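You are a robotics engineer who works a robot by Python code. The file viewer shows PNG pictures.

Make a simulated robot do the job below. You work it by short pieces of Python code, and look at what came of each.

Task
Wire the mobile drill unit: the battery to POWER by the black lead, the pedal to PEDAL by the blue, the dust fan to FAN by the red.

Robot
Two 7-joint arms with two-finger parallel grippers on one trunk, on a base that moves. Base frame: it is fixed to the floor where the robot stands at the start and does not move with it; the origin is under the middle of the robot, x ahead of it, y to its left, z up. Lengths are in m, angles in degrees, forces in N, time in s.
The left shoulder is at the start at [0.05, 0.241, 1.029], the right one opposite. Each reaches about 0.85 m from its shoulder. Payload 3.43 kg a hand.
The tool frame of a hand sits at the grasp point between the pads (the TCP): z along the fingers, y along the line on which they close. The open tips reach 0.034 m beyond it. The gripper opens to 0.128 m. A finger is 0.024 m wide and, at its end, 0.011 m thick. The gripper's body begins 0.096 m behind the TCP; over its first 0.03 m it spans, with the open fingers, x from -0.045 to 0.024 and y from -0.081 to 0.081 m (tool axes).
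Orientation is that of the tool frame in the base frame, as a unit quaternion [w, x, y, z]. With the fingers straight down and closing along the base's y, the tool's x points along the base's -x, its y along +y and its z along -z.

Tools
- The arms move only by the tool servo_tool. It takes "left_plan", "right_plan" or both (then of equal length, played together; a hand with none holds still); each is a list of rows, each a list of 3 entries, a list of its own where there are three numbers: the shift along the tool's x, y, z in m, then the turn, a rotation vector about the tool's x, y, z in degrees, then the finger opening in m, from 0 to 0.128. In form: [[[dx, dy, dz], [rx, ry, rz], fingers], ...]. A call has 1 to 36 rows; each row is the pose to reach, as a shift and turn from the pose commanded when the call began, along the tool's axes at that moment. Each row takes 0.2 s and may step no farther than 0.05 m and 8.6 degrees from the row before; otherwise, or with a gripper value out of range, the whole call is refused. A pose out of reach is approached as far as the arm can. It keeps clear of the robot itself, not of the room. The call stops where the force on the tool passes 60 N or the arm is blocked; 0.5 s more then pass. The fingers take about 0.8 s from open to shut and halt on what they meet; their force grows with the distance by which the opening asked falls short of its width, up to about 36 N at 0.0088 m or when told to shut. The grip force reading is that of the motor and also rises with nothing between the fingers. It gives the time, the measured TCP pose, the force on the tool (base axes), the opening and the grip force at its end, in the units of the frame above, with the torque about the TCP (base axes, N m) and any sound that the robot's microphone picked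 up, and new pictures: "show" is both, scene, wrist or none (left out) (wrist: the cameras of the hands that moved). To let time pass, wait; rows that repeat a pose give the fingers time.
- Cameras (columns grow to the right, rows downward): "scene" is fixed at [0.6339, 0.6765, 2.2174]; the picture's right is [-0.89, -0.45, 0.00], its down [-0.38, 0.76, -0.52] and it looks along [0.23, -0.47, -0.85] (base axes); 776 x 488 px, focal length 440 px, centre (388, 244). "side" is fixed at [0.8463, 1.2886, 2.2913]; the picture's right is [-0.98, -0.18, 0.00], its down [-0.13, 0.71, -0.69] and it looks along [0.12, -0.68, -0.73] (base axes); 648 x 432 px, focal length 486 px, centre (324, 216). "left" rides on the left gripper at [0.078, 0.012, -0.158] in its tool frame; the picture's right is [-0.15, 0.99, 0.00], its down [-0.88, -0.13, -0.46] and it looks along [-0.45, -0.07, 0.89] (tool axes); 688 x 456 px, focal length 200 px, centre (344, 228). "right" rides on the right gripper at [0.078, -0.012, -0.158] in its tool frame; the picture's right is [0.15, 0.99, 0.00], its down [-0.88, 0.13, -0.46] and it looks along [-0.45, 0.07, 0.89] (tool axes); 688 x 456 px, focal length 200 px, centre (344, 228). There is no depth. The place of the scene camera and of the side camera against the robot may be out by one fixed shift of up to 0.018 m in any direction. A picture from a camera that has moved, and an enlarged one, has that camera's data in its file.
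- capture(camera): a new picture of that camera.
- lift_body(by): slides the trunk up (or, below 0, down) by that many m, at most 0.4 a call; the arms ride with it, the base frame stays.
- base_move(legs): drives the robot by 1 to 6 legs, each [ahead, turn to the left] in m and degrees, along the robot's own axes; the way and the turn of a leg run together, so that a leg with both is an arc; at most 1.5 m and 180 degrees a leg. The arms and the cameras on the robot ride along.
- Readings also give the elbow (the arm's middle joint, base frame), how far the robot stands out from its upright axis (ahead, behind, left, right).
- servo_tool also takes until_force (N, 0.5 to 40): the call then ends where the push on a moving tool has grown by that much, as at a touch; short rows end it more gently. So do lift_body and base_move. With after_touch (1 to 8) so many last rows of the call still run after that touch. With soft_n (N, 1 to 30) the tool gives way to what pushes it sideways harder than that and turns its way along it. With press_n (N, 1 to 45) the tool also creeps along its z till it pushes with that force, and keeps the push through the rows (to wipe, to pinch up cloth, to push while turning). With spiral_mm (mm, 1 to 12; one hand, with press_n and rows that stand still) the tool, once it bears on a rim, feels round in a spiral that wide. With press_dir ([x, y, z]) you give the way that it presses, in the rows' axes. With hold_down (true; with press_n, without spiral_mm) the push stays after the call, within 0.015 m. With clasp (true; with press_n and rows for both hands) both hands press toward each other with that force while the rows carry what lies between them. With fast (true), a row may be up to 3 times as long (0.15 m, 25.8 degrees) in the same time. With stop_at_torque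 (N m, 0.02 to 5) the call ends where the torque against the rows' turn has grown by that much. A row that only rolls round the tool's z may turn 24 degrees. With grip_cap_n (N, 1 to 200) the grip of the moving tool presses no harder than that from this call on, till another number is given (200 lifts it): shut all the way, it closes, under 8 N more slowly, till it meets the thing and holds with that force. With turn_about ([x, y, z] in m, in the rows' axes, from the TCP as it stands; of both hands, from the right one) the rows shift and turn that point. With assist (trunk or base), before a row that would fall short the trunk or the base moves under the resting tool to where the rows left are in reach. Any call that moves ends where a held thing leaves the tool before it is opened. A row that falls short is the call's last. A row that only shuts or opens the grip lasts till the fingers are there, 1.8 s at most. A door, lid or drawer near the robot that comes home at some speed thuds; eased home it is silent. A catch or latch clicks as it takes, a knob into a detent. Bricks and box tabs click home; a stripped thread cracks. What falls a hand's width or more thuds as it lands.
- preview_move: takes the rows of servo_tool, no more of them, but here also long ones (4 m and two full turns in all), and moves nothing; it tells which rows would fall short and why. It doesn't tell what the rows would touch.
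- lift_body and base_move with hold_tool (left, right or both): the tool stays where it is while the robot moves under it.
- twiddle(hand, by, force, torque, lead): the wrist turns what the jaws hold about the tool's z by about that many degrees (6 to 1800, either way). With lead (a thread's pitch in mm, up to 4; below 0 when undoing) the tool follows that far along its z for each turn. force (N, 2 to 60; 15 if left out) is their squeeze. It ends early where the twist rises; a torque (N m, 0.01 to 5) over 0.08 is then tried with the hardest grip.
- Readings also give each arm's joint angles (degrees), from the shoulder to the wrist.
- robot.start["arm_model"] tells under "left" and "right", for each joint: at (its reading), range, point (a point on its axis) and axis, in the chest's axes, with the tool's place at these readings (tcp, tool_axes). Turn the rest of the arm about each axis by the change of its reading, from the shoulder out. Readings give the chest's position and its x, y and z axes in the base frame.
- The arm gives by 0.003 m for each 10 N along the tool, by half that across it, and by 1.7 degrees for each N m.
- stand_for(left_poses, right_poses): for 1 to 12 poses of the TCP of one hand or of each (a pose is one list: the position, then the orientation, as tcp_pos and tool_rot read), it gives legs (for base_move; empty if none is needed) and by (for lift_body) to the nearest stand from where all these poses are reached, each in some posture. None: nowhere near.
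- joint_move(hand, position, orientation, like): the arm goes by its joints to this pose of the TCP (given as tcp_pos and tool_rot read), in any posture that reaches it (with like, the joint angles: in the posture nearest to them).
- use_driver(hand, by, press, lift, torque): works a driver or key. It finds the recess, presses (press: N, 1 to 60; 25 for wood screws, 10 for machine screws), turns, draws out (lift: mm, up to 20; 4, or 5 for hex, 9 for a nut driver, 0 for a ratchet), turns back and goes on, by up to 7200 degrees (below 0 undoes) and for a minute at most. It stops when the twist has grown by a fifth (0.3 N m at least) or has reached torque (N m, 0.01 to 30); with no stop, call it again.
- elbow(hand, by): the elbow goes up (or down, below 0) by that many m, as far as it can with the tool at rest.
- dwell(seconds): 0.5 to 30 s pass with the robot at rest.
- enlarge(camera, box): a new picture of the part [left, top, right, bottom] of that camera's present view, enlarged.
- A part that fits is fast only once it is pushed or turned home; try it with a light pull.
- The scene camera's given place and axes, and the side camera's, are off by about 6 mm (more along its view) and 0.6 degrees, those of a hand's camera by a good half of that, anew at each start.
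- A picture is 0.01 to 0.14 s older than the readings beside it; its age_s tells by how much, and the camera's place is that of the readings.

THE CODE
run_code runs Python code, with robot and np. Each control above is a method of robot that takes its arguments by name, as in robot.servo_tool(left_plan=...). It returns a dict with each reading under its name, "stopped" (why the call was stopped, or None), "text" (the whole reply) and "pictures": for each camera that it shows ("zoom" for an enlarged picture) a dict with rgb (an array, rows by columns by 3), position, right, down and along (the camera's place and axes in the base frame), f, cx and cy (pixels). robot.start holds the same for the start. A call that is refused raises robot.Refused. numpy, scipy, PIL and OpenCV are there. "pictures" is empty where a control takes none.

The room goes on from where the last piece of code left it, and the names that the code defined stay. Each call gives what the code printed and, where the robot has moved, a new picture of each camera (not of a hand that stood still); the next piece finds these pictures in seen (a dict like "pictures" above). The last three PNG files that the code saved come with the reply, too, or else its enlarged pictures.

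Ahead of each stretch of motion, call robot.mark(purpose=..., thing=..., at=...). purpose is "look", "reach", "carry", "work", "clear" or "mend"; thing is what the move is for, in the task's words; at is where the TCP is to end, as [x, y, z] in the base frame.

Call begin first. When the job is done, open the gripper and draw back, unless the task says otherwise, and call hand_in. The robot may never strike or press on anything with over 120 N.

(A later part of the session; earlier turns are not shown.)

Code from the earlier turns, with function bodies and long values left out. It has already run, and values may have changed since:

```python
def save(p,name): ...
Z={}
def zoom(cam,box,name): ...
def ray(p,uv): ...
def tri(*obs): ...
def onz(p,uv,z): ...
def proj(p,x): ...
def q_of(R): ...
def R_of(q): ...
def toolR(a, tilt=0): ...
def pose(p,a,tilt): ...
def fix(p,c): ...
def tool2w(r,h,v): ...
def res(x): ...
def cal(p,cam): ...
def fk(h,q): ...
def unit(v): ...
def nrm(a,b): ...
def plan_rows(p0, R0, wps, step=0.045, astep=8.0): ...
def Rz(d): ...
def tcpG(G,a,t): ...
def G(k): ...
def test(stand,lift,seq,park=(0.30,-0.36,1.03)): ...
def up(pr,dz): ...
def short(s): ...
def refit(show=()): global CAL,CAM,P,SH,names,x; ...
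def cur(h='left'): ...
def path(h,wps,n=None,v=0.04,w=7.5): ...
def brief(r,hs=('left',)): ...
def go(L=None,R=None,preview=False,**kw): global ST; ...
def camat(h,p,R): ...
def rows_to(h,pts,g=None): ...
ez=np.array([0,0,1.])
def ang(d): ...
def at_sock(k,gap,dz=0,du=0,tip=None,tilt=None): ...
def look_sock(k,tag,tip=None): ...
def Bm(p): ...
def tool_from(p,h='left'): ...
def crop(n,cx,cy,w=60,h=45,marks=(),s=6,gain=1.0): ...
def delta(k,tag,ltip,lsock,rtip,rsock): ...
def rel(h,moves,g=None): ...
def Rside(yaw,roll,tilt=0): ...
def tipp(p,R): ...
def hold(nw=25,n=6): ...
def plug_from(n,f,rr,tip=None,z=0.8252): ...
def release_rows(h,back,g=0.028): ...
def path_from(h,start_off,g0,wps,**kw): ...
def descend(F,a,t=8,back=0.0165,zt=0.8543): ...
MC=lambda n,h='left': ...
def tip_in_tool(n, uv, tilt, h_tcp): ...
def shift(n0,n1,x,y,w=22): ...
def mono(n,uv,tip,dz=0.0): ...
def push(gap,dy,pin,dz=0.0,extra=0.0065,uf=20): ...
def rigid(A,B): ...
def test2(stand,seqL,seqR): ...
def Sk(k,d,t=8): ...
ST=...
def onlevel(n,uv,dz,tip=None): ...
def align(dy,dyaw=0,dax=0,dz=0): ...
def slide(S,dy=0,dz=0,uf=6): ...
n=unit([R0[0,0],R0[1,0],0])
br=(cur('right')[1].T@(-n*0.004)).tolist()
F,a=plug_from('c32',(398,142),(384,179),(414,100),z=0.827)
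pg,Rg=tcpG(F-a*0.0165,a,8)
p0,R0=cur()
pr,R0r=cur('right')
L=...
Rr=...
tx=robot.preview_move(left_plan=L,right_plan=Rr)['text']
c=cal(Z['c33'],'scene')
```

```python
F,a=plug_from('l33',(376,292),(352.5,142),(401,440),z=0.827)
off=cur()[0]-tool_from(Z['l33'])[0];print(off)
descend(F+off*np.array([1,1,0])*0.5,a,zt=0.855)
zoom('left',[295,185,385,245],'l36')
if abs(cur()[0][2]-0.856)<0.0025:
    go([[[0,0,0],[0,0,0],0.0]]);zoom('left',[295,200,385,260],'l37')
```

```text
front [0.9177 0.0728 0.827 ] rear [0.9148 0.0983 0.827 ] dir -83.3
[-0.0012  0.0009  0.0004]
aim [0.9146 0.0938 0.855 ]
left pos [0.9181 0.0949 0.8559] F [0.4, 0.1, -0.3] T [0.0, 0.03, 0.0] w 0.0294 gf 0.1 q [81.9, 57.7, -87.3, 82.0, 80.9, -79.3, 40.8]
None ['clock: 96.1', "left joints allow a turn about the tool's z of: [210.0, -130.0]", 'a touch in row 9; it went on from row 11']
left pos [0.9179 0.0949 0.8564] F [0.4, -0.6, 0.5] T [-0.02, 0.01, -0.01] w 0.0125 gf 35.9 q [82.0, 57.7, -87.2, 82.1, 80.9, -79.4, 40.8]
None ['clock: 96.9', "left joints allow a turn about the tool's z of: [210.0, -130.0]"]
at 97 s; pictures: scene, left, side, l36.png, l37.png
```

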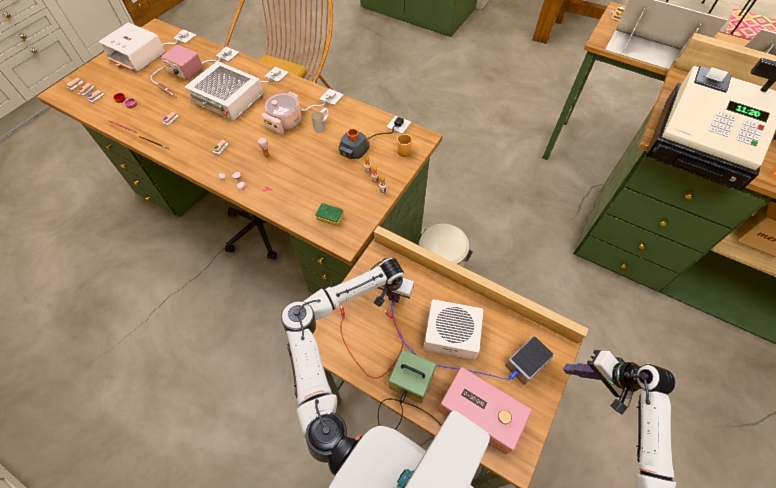

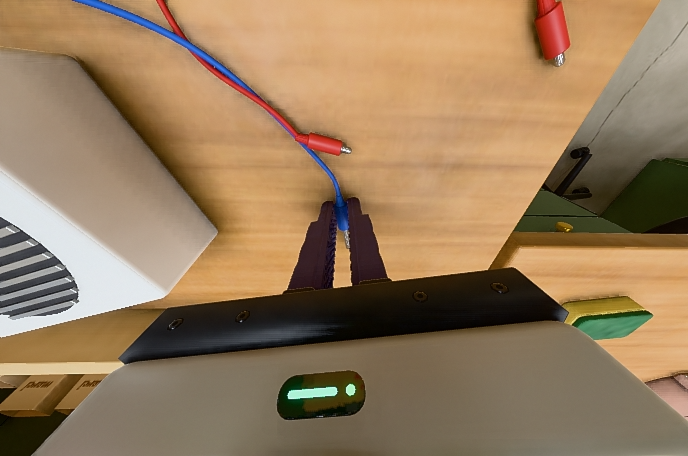

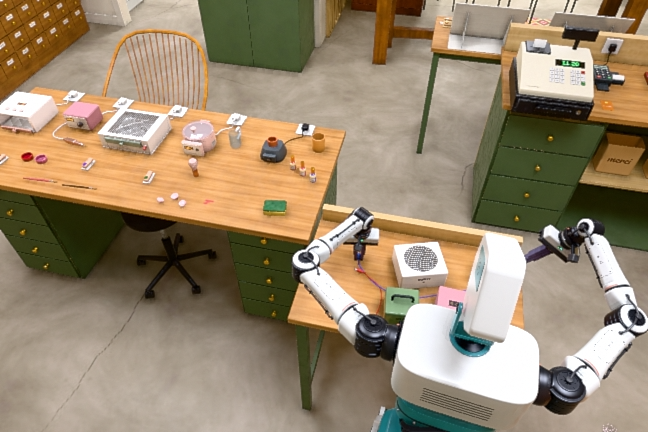

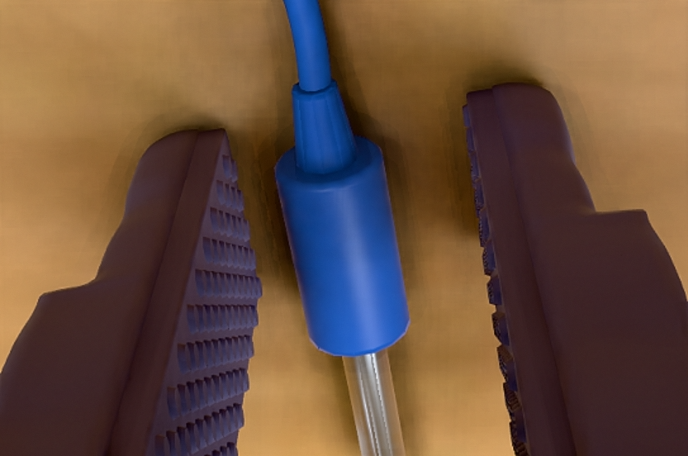

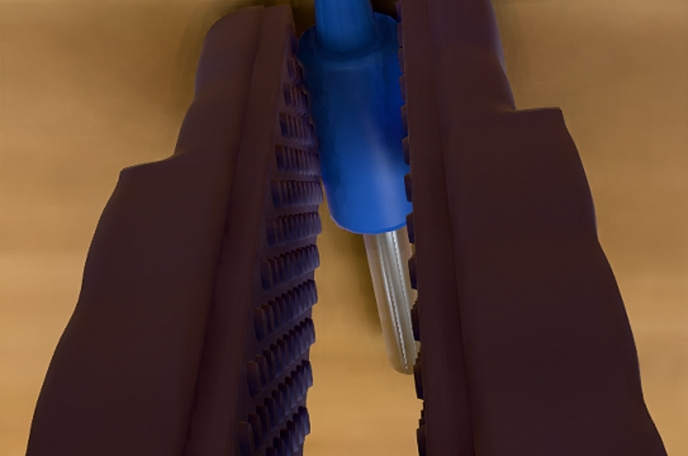

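```python
TILT=np.degrees(np.arcsin(-cur()[1][2,0]));TIP=tip_in_tool('l37',(411,369),TILT,0.029);print(TILT,TIP)
p0,R0=cur()
Ry=lambda d:toolR(ang(d),TILT)
L=path('left',[(np.array([0.948,0.105,0.866]),Ry(-72),0.0),(np.array([0.959,0.15,0.870]),Ry(-62),0.0),(np.array([0.954,0.22,0.878]),Ry(-60),0.0),(np.array([0.925,0.285,0.905]),Ry(-65),0.0)],v=0.018)
tx=robot.preview_move(left_plan=L)['text'];print(len(L),tx)
if 'every row' in tx:
    robot.mark(purpose='carry',thing='blue lead',at=at_sock('PEDAL',0.006)[0].tolist())
    go(L);zoom('scene',[330,290,490,391],'c38');zoom('left',[170,130,400,300],'l38')
```

```text
8.058128644564048 [-0.0458  0.0006  0.0358]
14 every row is in reach
left pos [0.9238 0.2851 0.9053] F [0.2, 0.3, -0.5] T [0.0, 0.01, 0.0] w 0.0125 gf 36.4 q [81.2, 85.5, -81.0, 128.9, 81.7, -88.7, 76.5]
None ['clock: 100.2', "left joints allow a turn about the tool's z of: [240.0, -90.0]"]
at 100 s; pictures: scene, left, side, c38.png, l38.png
```

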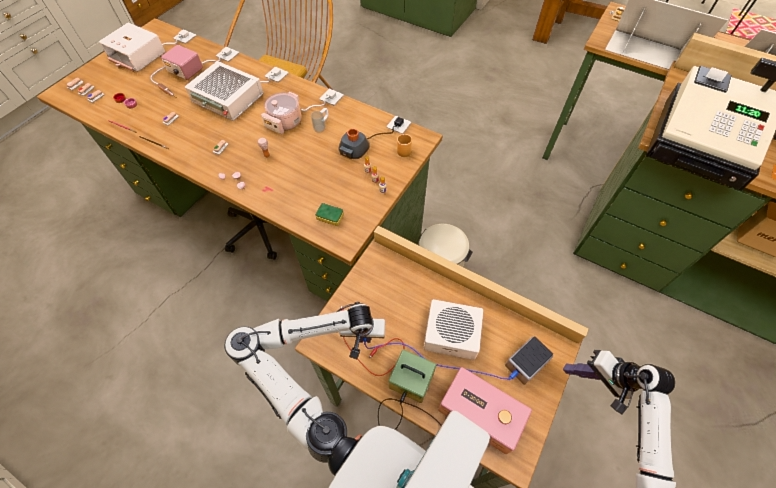

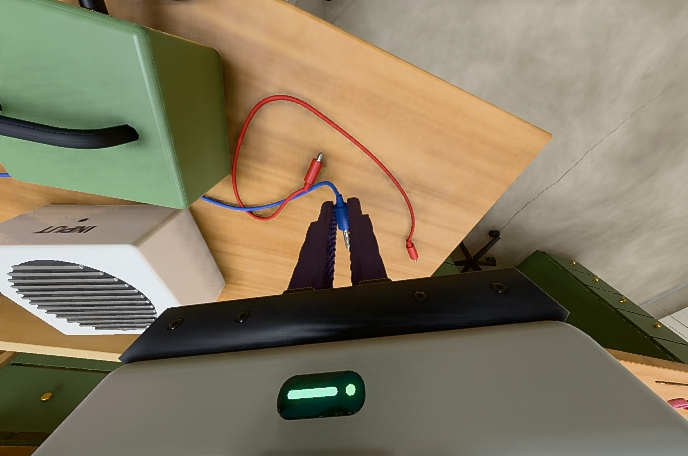

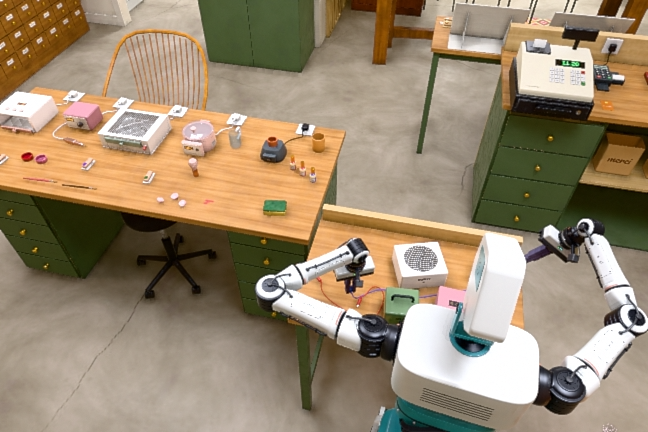

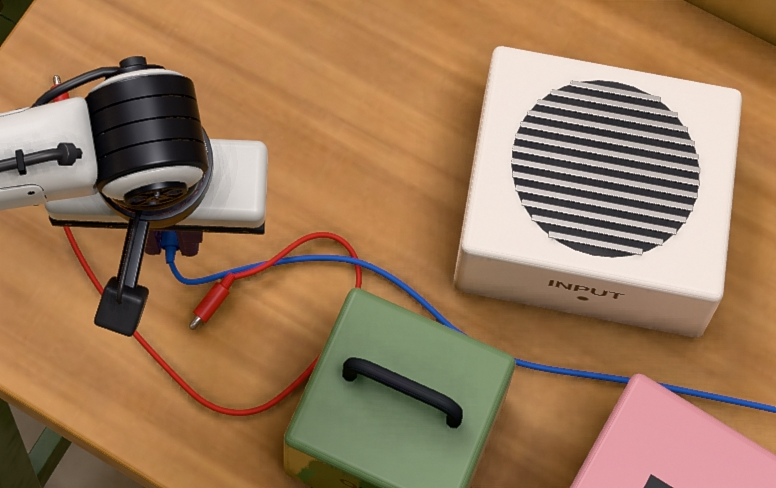

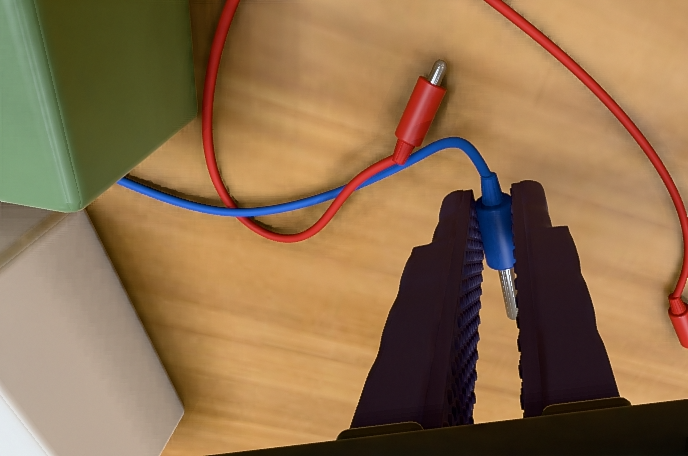

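```python
c,l=cal(Z['c38'],'scene'),cal(Z['l38'],'left')
for nm,uc,ul in[('red rear',(231,277),(400,161)),('red tip',(192,327),(440,63)),('fold',(322,235),(290,238)),('B',(357,260),(240,213))]: print(nm,tri((c,uc),(l,ul)))
p0,R0=cur();Rd=Ry(-80)
pd=np.array([0.948,0.245,0.8568])
L=path('left',[(np.array([0.942,0.257,0.872]),Ry(-76),0.0),(pd,Rd,0.0)],v=0.02)
robot.mark(purpose='mend',thing='blue lead (hooked by the red plug)',at=pd.tolist())
go(L);zoom('scene',[330,290,490,391],'c39');zoom('left',[200,90,400,260],'l39')
```

```text
red rear (array([0.8866, 0.2765, 0.8339]), [0.3, 0.3])
red tip (array([0.8944, 0.3181, 0.8299]), [0.2, 0.2])
fold (array([0.8447, 0.2217, 0.8295]), [0.7, 0.7])
B (array([0.8177, 0.2222, 0.8176]), [0.3, 0.3])
left pos [0.9473 0.2439 0.8566] F [0.7, -0.8, 1.0] T [0.0, -0.01, 0.02] w 0.0125 gf 36.2 q [75.7, 83.5, -84.3, 117.9, 77.9, -78.7, 54.4]
None ['clock: 101.7', "left joints allow a turn about the tool's z of: [220.0, -110.0]"]
at 102 s; pictures: scene, left, side, c39.png, l39.png
```

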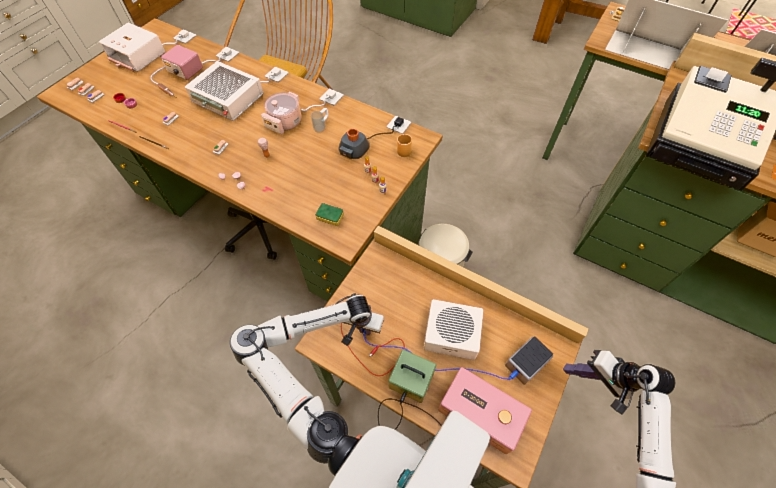

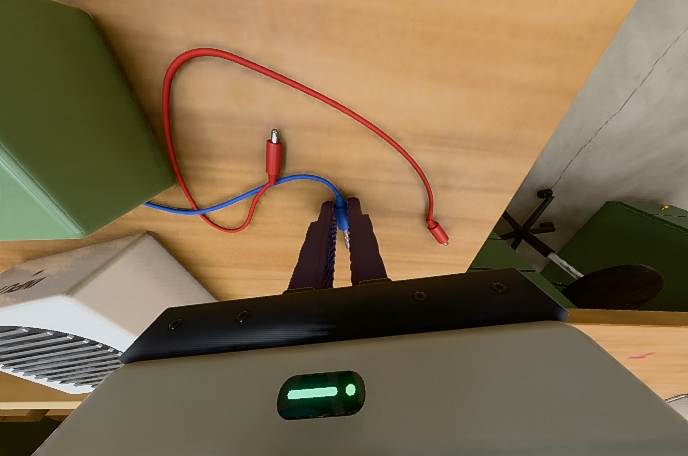

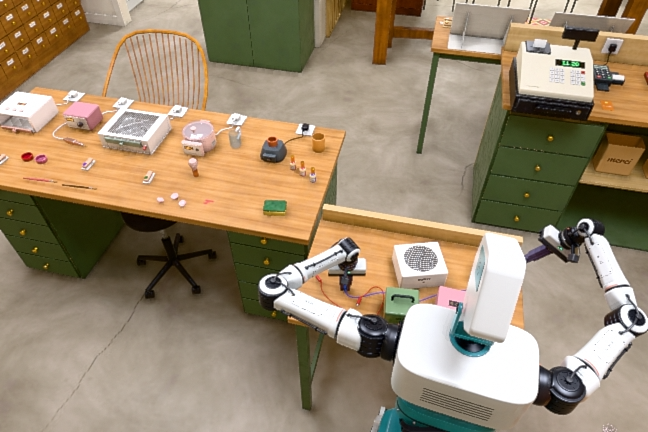

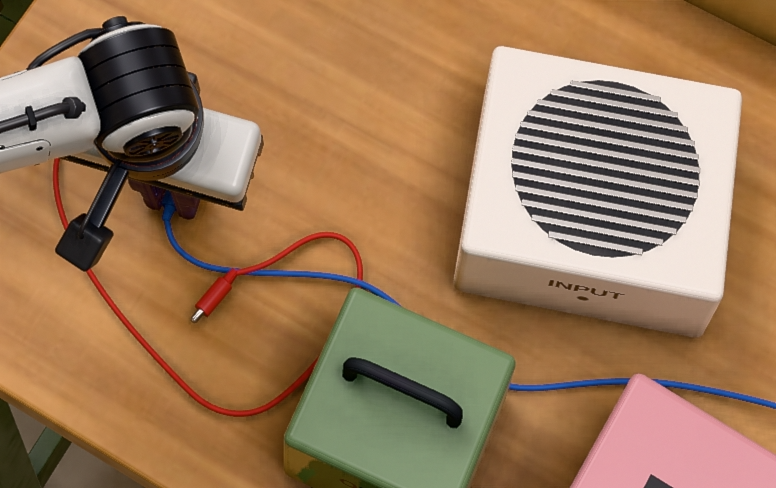

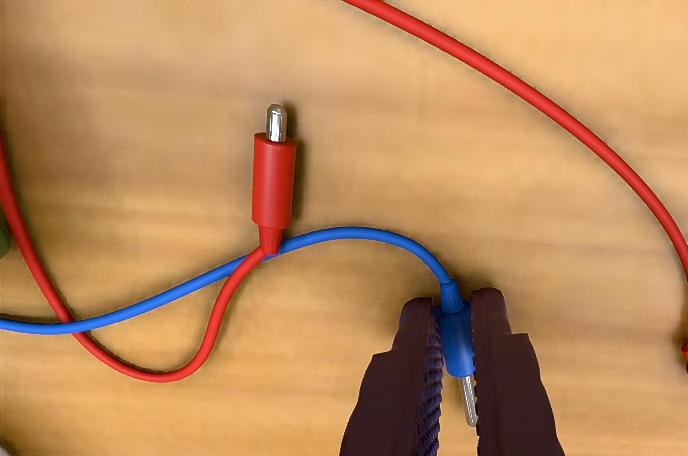

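```python
go([[[0,0,0],[0,0,0],0.03]]);zoom('left',[200,90,400,260],'l40')
Fr,ar=plug_from('l40',(275,140),(271,223),(276,106),z=0.826)
```

```text
left pos [0.9475 0.2438 0.8566] F [0.1, 0.5, -0.7] T [0.01, -0.03, -0.02] w 0.0298 gf 0.0 q [75.7, 83.5, -84.3, 117.9, 78.0, -78.7, 54.4]
None ['clock: 102.5', "left joints allow a turn about the tool's z of: [220.0, -110.0]"]
front [0.8938 0.3025 0.826 ] rear [0.8884 0.2775 0.826 ] dir 78.1
at 103 s; pictures: scene, left, side, l40.png
```

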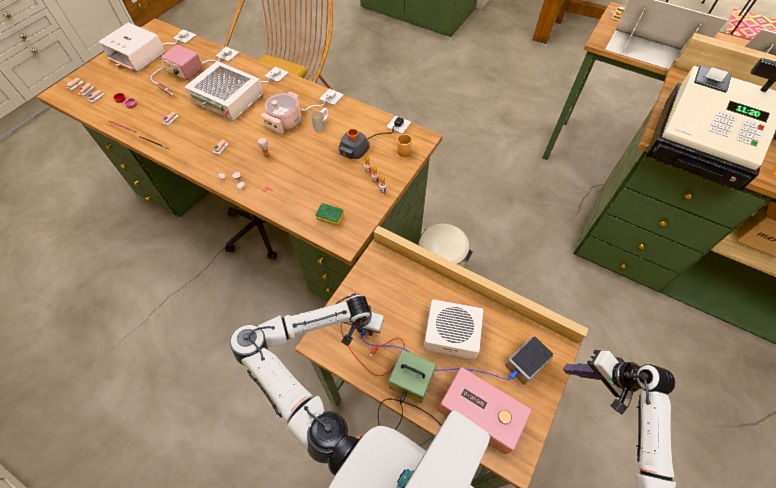

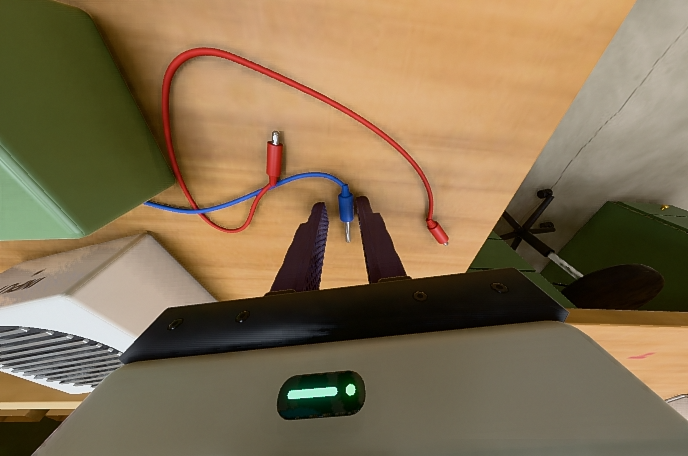

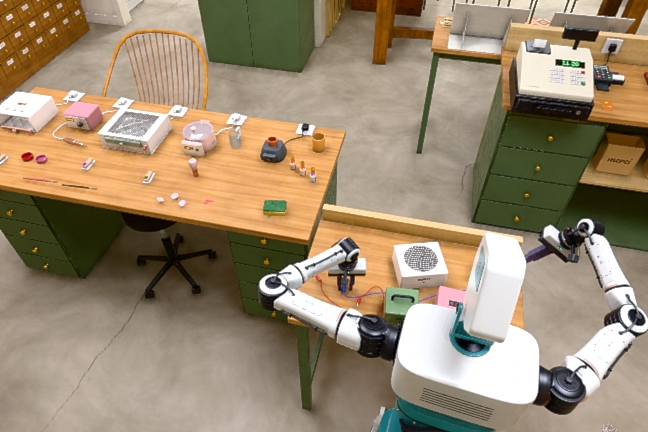

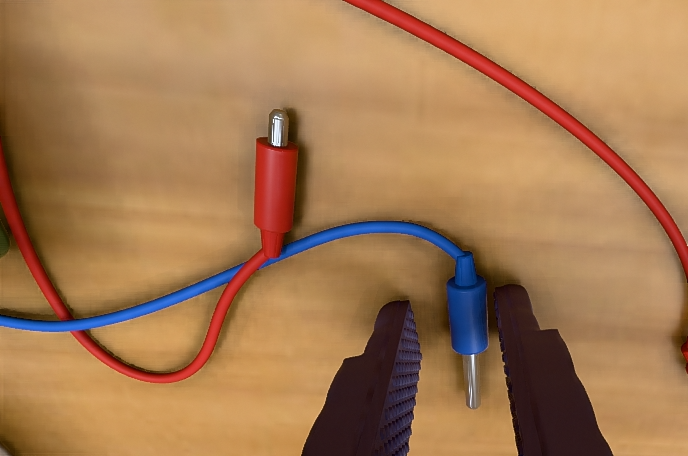

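```python
Fr,ar=plug_from('l40',(277,144),(273,227),(279,112),z=0.826)
Gr=Fr-ar*0.008;Rv=toolR(-ar,0);pgr=np.array([Gr[0],Gr[1],0.8555])
p0,R0=cur()
L=path('left',[(p0+ez*0.028+np.array([-0.002,0.002,0]),R0,0.03),(pgr+ez*0.03+np.array([0.006,-0.004,0]),toolR(ang(-99),1),0.028),(pgr,Rv,0.028)],v=0.016)
tx=robot.preview_move(left_plan=L)['text'];print(len(L),tx)
if 'every row' in tx:
    robot.mark(purpose='mend',thing='red plug hooked on the blue lead',at=pgr.tolist())
    go(L);zoom('left',[295,185,385,245],'l41')
```

```text
front [0.8942 0.3014 0.826 ] rear [0.8888 0.2762 0.826 ] dir 77.7
9 every row is in reach
left pos [0.8946 0.2944 0.8561] F [0.8, 0.3, 0.6] T [0.01, -0.02, 0.02] w 0.0286 gf 0.1 q [74.8, 79.6, -84.1, 124.3, 82.8, -83.9, 41.1]
None ['clock: 104.7', "left joints allow a turn about the tool's z of: [210.0, -130.0]"]
at 105 s; pictures: scene, left, side, l41.png
```

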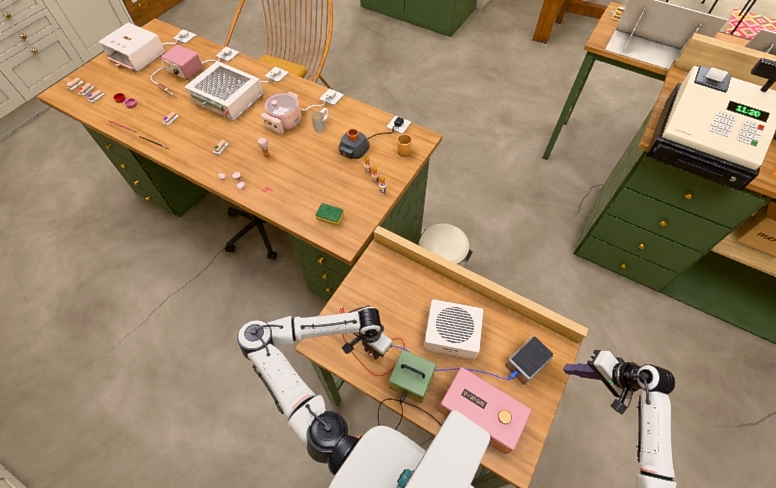

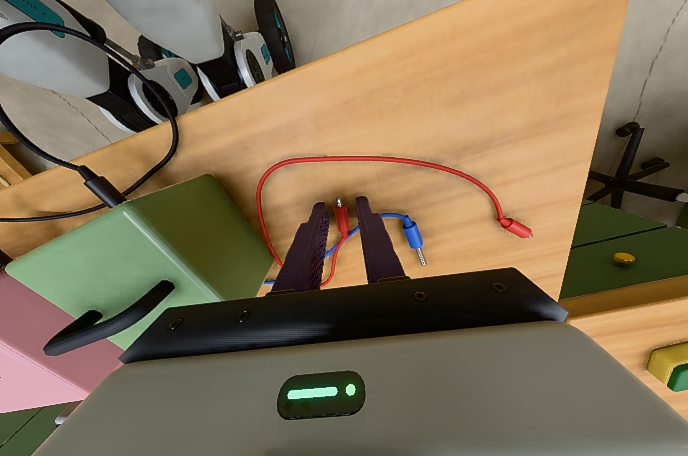

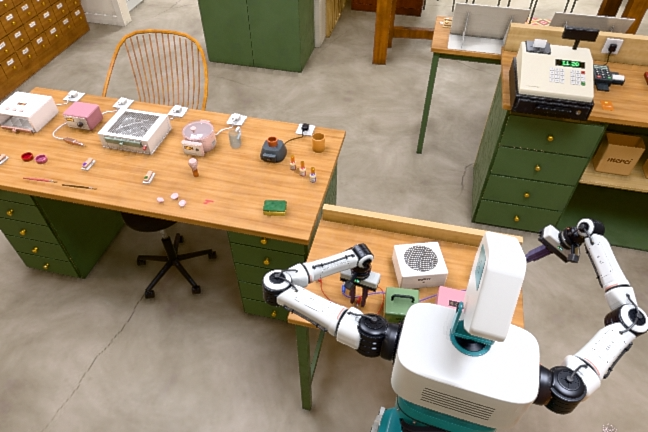

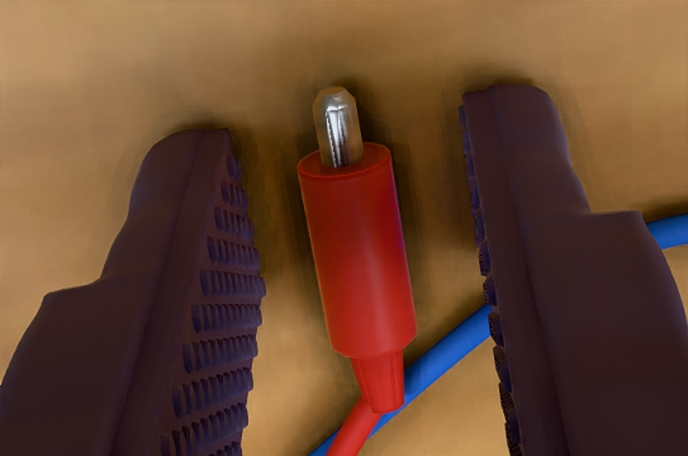

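```python
go([[[0,0,0],[0,0,0],0.0]])
p0,R0=cur();V=lambda d:toolR(ang(d),0)
pd=np.array([0.897,0.135,p0[2]+0.0003])
L=path('left',[(p0+np.array([0.004,-0.012,0.024]),V(-110),0.0),(np.array([0.91,0.21,0.885]),V(-150),0.0),(pd+np.array([0.003,0.008,0.016]),V(-193),0.0),(pd,V(-200),0.0)],v=0.022,w=8)
tx=robot.preview_move(left_plan=L)['text'];print(len(L),tx)
if 'every row' in tx and ST['left_gripper_width']>0.008:
    robot.mark(purpose='mend',thing='red plug hooked on the blue lead',at=pd.tolist())
    go(L);zoom('scene',[330,290,490,391],'c42')
```

```text
left pos [0.8947 0.2944 0.8566] F [-0.3, 1.3, 0.1] T [-0.01, 0.02, -0.01] w 0.0106 gf 35.7 q [74.8, 79.6, -84.1, 124.3, 82.9, -83.9, 41.1]
None ['clock: 105.7', "left joints allow a turn about the tool's z of: [210.0, -130.0]"]
14 every row is in reach
left pos [0.896  0.1353 0.857 ] F [0.3, 0.6, 0.3] T [-0.01, 0.0, 0.03] w 0.0106 gf 36.2 q [81.6, 57.5, -86.4, 85.1, 85.7, -86.0, -74.1]
None ['clock: 108.9', "left joints allow a turn about the tool's z of: [90.0, -240.0]"]
at 109 s; pictures: scene, left, side, c42.png
```

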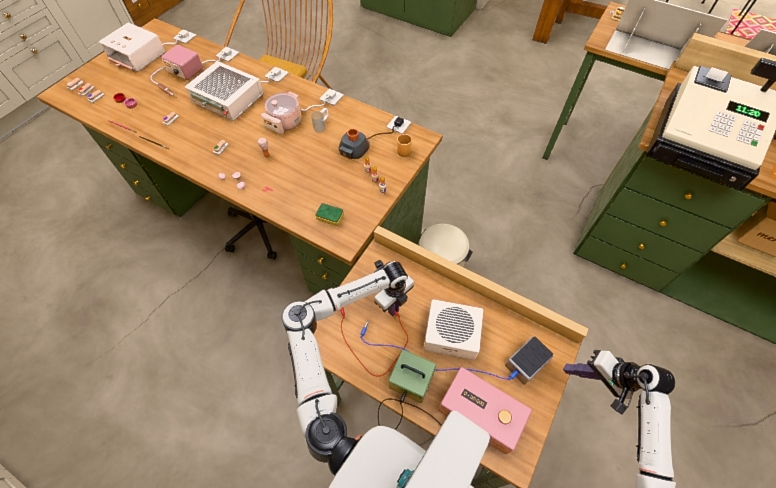

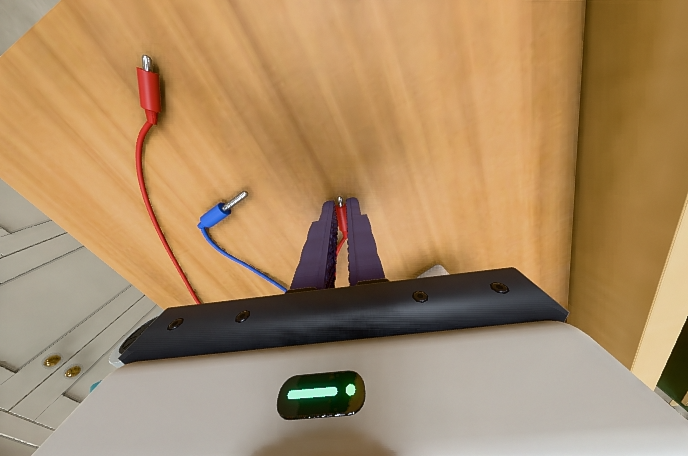

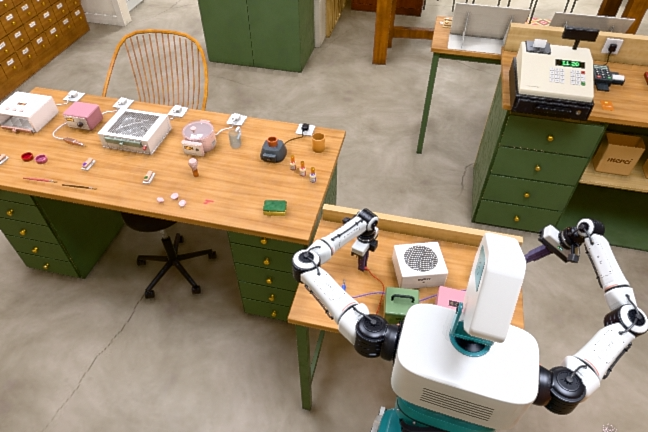

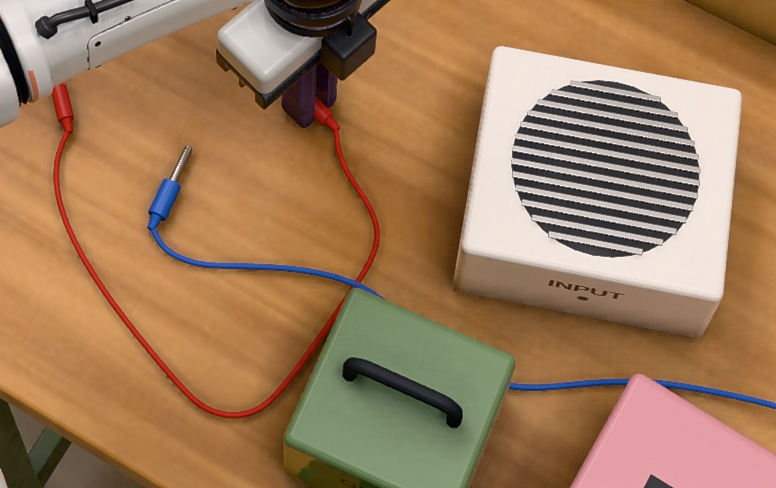

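```python
F,a=plug_from('c42',(172,184),(158,214),(189,147),z=0.827)
pg,Rg=tcpG(F-a*0.0165,a,8)
go([[[0,0,0],[0,0,0],0.03]])
p0,R0=cur()
L=path('left',[(p0+ez*0.03,toolR(ang(-197),0),0.03),(np.array([0.925,0.2,0.90]),toolR(ang(-140),4),0.03),(pg-Rg[:,2]*0.035,Rg,0.03)],v=0.022,w=8.1)
tx=robot.preview_move(left_plan=L)['text'];print(len(L),tx)
if 'every row' in tx:
    robot.mark(purpose='reach',thing='blue lead, other plug',at=pg.tolist())
    go(L);zoom('left',[295,177,385,237],'l43');c=cal(Z['l43'],'left');print(proj(c,F),proj(c,F-a*0.0255))
```

```text
front [0.9551 0.2345 0.827 ] rear [0.9533 0.258  0.827 ] dir -85.5
left pos [0.8983 0.1351 0.8565] F [-0.1, 0.7, 0.6] T [-0.01, 0.03, 0.0] w 0.0305 gf 0.1 q [81.5, 57.7, -86.4, 85.2, 85.7, -85.9, -74.2]
None ['clock: 109.4', "left joints allow a turn about the tool's z of: [90.0, -240.0]"]
19 every row is in reach
left pos [0.9502 0.2607 0.8913] F [-0.8, 0.5, -0.9] T [0.0, -0.02, -0.01] w 0.0305 gf 0.0 q [75.6, 87.3, -79.1, 121.5, 81.8, -82.1, 48.0]
None ['clock: 113.6', "left joints allow a turn about the tool's z of: [220.0, -120.0]"]
[400.5655 277.626 ] [377.0451 127.8179]
at 114 s; pictures: scene, left, side, l43.png
```

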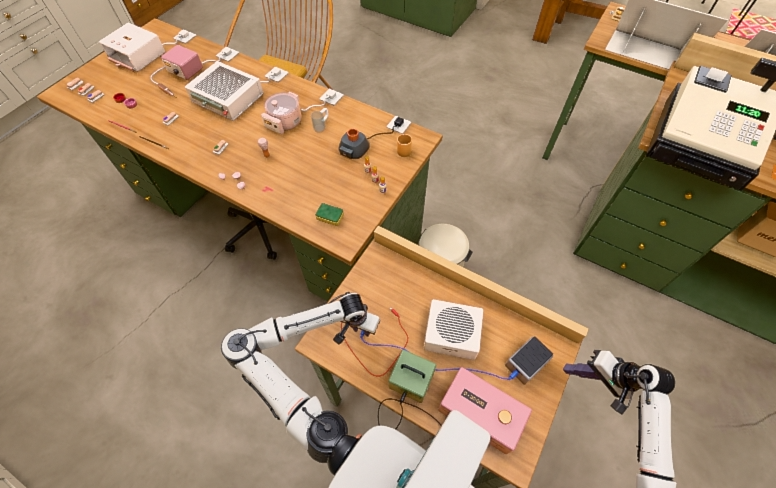

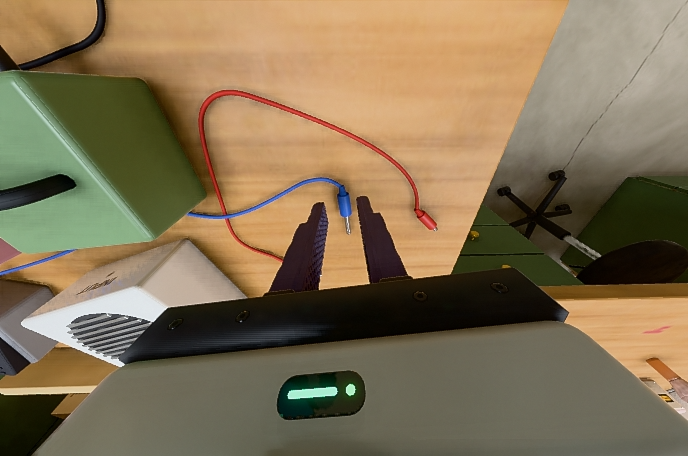

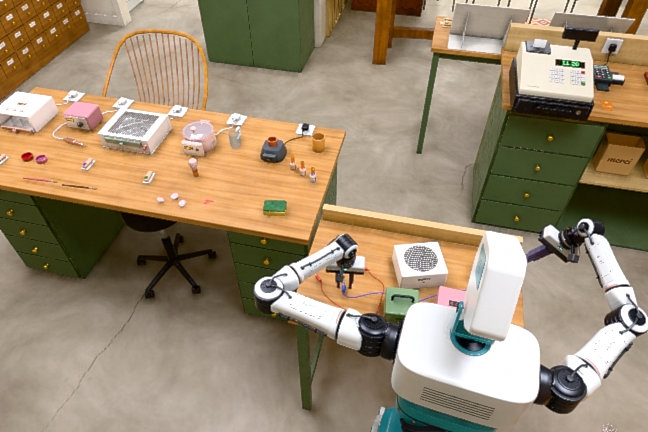

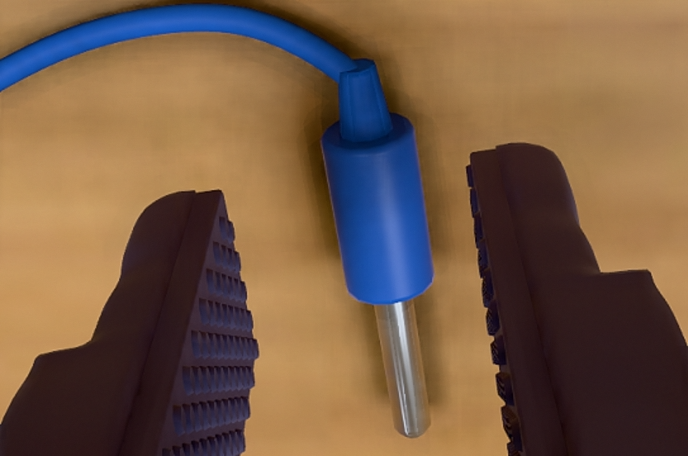

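```python
F,a=plug_from('l43',(390,283),(367,130),(413,431),z=0.827)
off=cur()[0]-tool_from(Z['l43'])[0];print(off)
descend(F+off*np.array([1,1,0])*0.5,a,zt=0.855)
zoom('left',[295,185,385,245],'l44')
if abs(cur()[0][2]-0.856)<0.0025:
    go([[[0,0,0],[0,0,0],0.0]]);zoom('left',[295,200,385,260],'l45')
```

```text
front [0.9534 0.2337 0.827 ] rear [0.9516 0.2597 0.827 ] dir -86.0
[ 0.0011 -0.0001  0.0001]
aim [0.9525 0.2543 0.855 ]
left pos [0.9538 0.2545 0.8567] F [-0.1, -0.7, -1.1] T [0.03, -0.01, -0.01] w 0.0305 gf 0.1 q [71.5, 85.9, -81.5, 118.9, 78.3, -76.6, 47.1]
None ['clock: 117.2', "left joints allow a turn about the tool's z of: [220.0, -120.0]", 'a touch in row 10; it went on from row 11']
left pos [0.9538 0.2549 0.8567] F [0.0, 0.8, 0.6] T [0.01, 0.01, 0.03] w 0.0126 gf 35.5 q [71.4, 86.1, -81.6, 119.5, 77.7, -76.3, 47.6]
None ['clock: 118.0', "left joints allow a turn about the tool's z of: [220.0, -120.0]"]
at 118 s; pictures: scene, left, side, l44.png, l45.png
```

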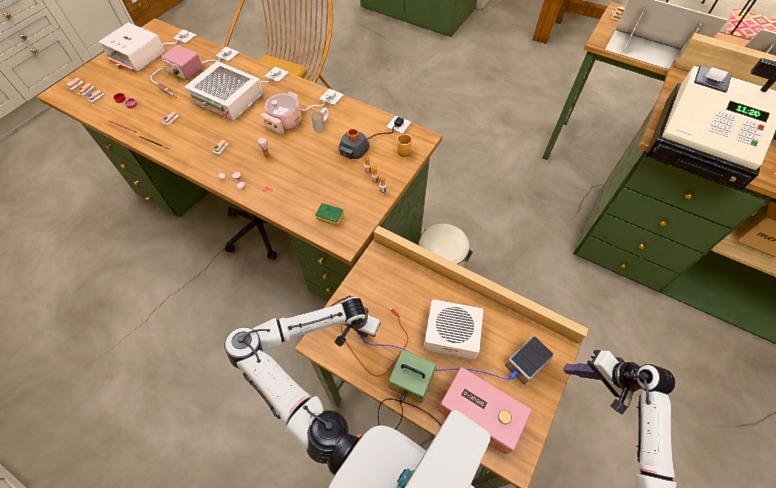

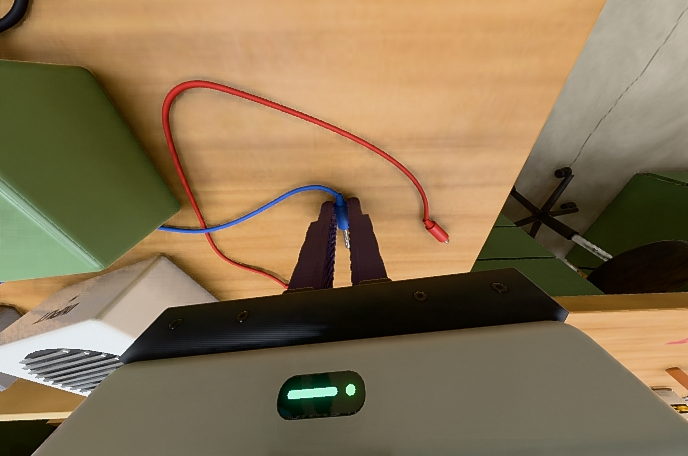

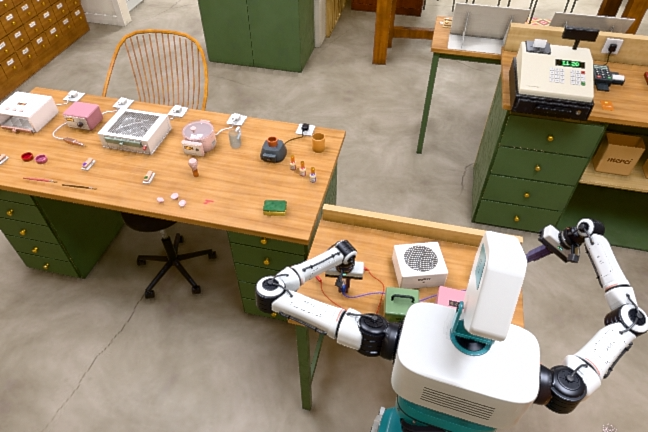

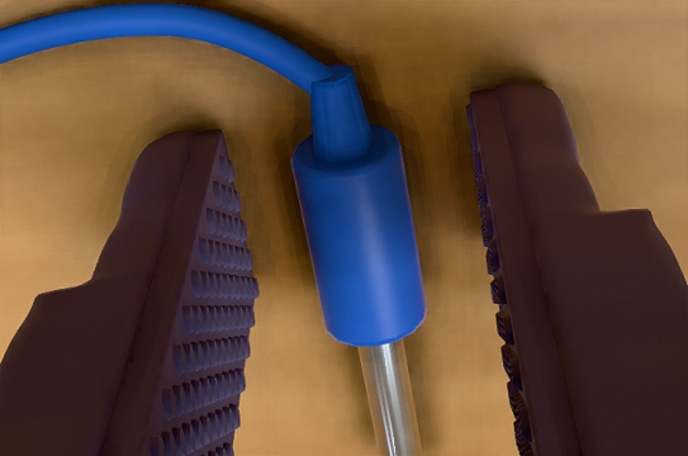

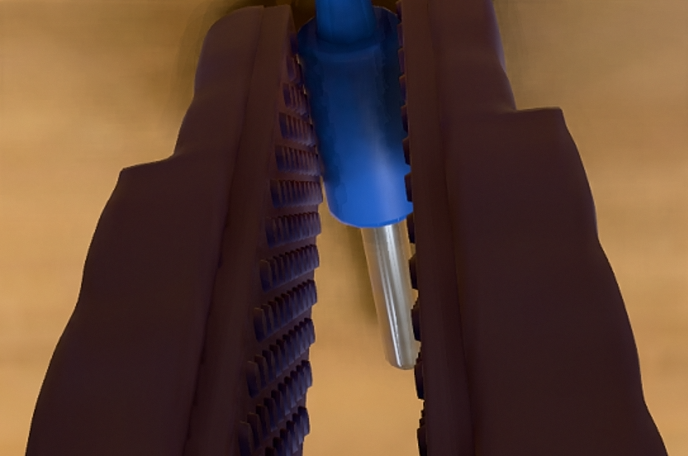

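```python
TILT=np.degrees(np.arcsin(-cur()[1][2,0]));TIP=tip_in_tool('l45',(406,364),TILT,0.029);print(TILT,TIP)
p0,R0=cur()
L=path('left',[(p0+np.array([-0.015,-0.006,0.045]),R0,0.0),(np.array([0.83,0.215,0.975]),Ry(-90),0.0),(np.array([0.70,0.21,0.985]),Ry(-92),0.0),(np.array([0.646,0.24,0.975]),Ry(-94),0.0)],v=0.028)
tx=robot.preview_move(left_plan=L)['text'];print(len(L),tx)
if 'every row' in tx:
    robot.mark(purpose='carry',thing='blue lead',at=at_sock('PEDAL',0.006)[0].tolist())
    go(L)
    ST=robot.base_move(legs=[[-0.085,0]]);brief(ST,['left','right']);print(ST['robot x, y, heading'])
    zoom('scene',[370,300,530,420],'c46');zoom('right',[340,20,560,200],'r46')
```

```text
8.204055600071229 [-0.0449 -0.      0.0358]
15 every row is in reach
left pos [0.6456 0.2389 0.9754] F [0.1, 0.2, -1.7] T [0.0, 0.03, -0.03] w 0.0126 gf 35.9 q [88.0, 31.2, -75.8, 108.7, 84.4, -101.9, 80.3]
None ['clock: 121.5', "left joints allow a turn about the tool's z of: [250.0, -90.0]"]
left pos [0.659  0.3225 0.9748] F [0.0, -0.2, -0.7] T [0.03, 0.02, 0.02] w 0.0126 gf 36.2 q [88.0, 31.2, -75.8, 108.6, 84.4, -101.8, 80.3]
right pos [0.3451 0.2111 0.9954] F [-0.3, -0.3, 0.7] T [-0.01, -0.04, 0.02] w 0.0 gf 26.4 q [87.5, 37.1, -74.4, 62.0, -70.7, 85.5, -150.1]
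None ['clock: 122.8']
[0.6186, 0.7726, -98.5]
at 123 s; pictures: scene, right, left, side, c46.png, r46.png
```

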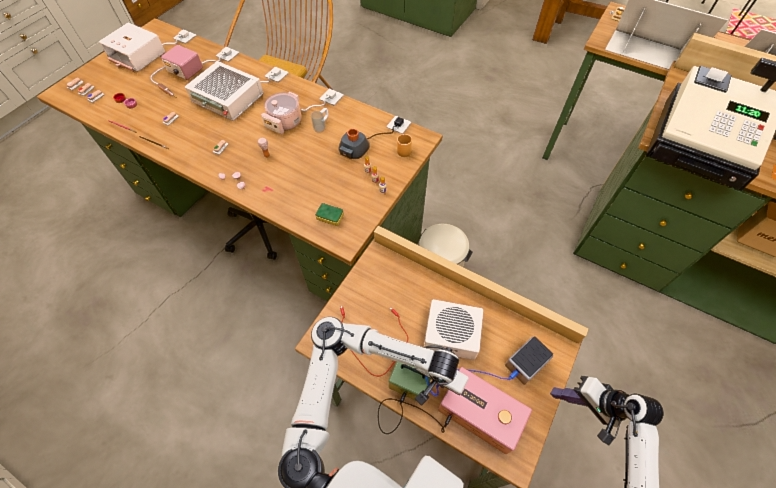

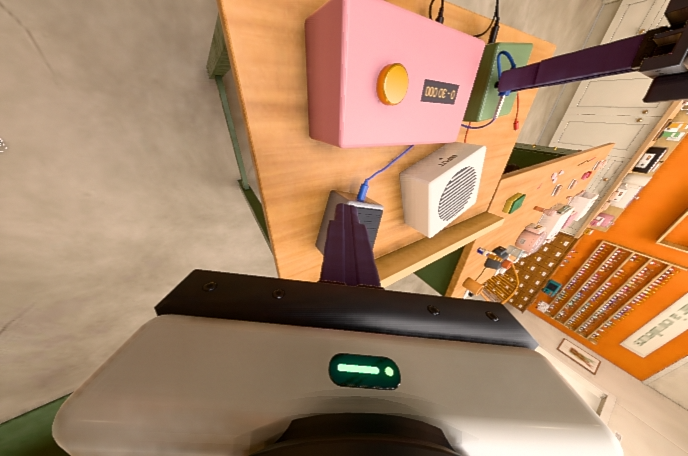

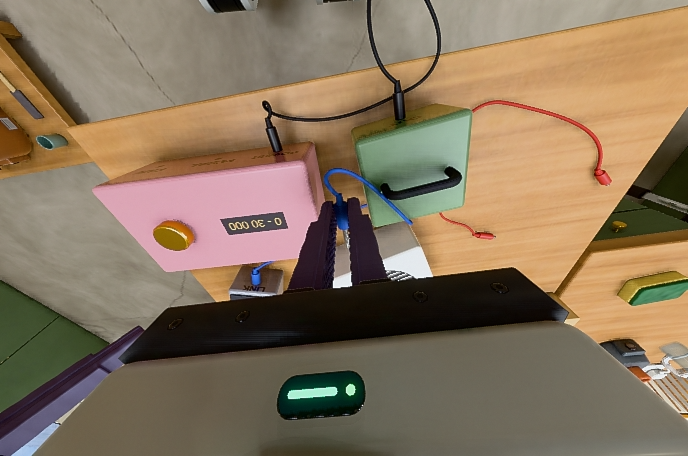

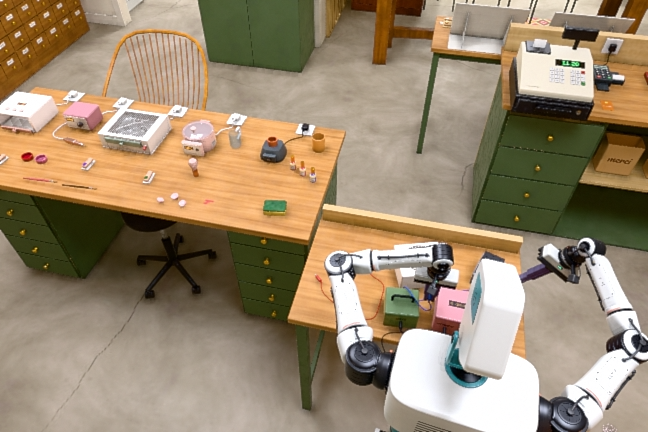

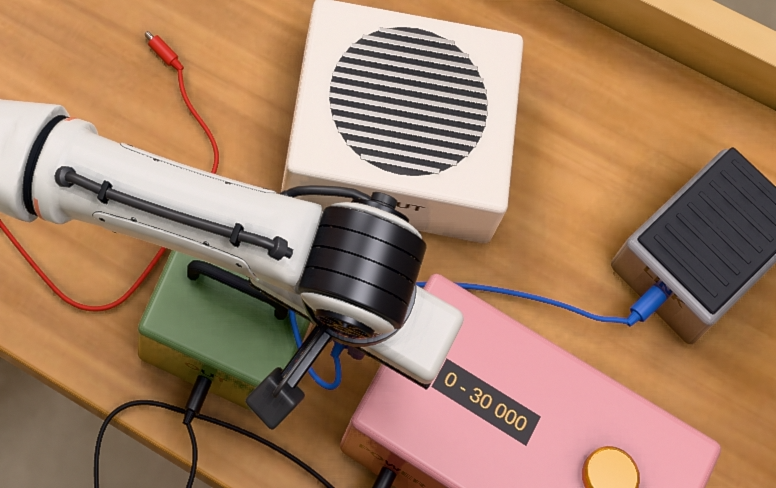

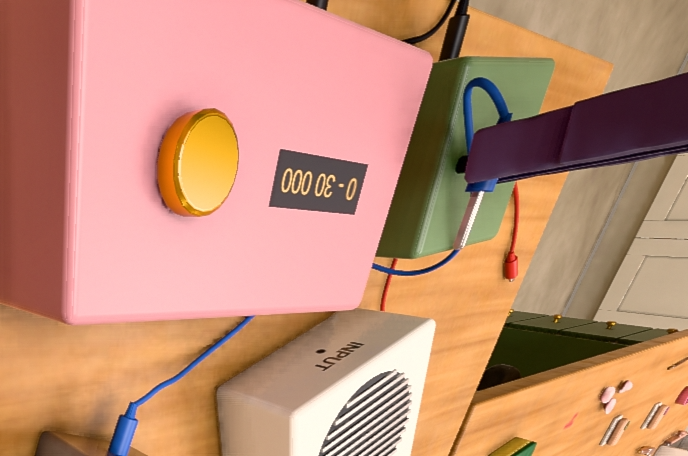

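```python
pp,Rp=at_sock('PEDAL',0.008);print(pp)
L=path('left',[(np.array([0.655,0.40,0.955]),Ry(-93),0.0),(np.array([0.632,0.442,0.925]),toolR(ang(-92),5),0.0),(np.array([0.555,0.443,0.917]),Rp,0.0),(pp,Rp,0.0)],v=0.022)
Rs=Rside(-82,28);ut=np.array([0.505,0.274,0.9135])
Rr=path('right',[(tipp(ut+[-0.035,-0.01,0.04],Rs),Rs,0.0),(tipp(ut+ez*0.012,Rs),Rs,0.0)],n=len(L))
tx=robot.preview_move(left_plan=L,right_plan=Rr)['text'];print(len(L),len(Rr),tx)
if 'every row' in tx:
    go(L,Rr)
    zoom('scene',[420,365,550,460],'c47')
```

```text
[0.5246 0.4346 0.889 ]
13 13 every row is in reach
left pos [0.5243 0.4349 0.8872] F [-0.2, -0.1, 0.0] T [-0.01, -0.04, -0.01] w 0.0126 gf 35.5 q [83.8, 6.3, -88.5, 108.6, 76.6, -94.6, 103.9]
right pos [0.4872 0.2724 0.9552] F [-0.1, 0.6, 0.8] T [0.01, -0.01, 0.02] w 0.0 gf 26.8 q [84.6, 27.7, -77.0, 76.8, -73.4, 84.0, -147.7]
None ['clock: 125.9', "left joints allow a turn about the tool's z of: [270.0, -70.0]", "right joints allow a turn about the tool's z of: [350.0, -20.0]"]
at 126 s; pictures: scene, right, left, side, c47.png
```

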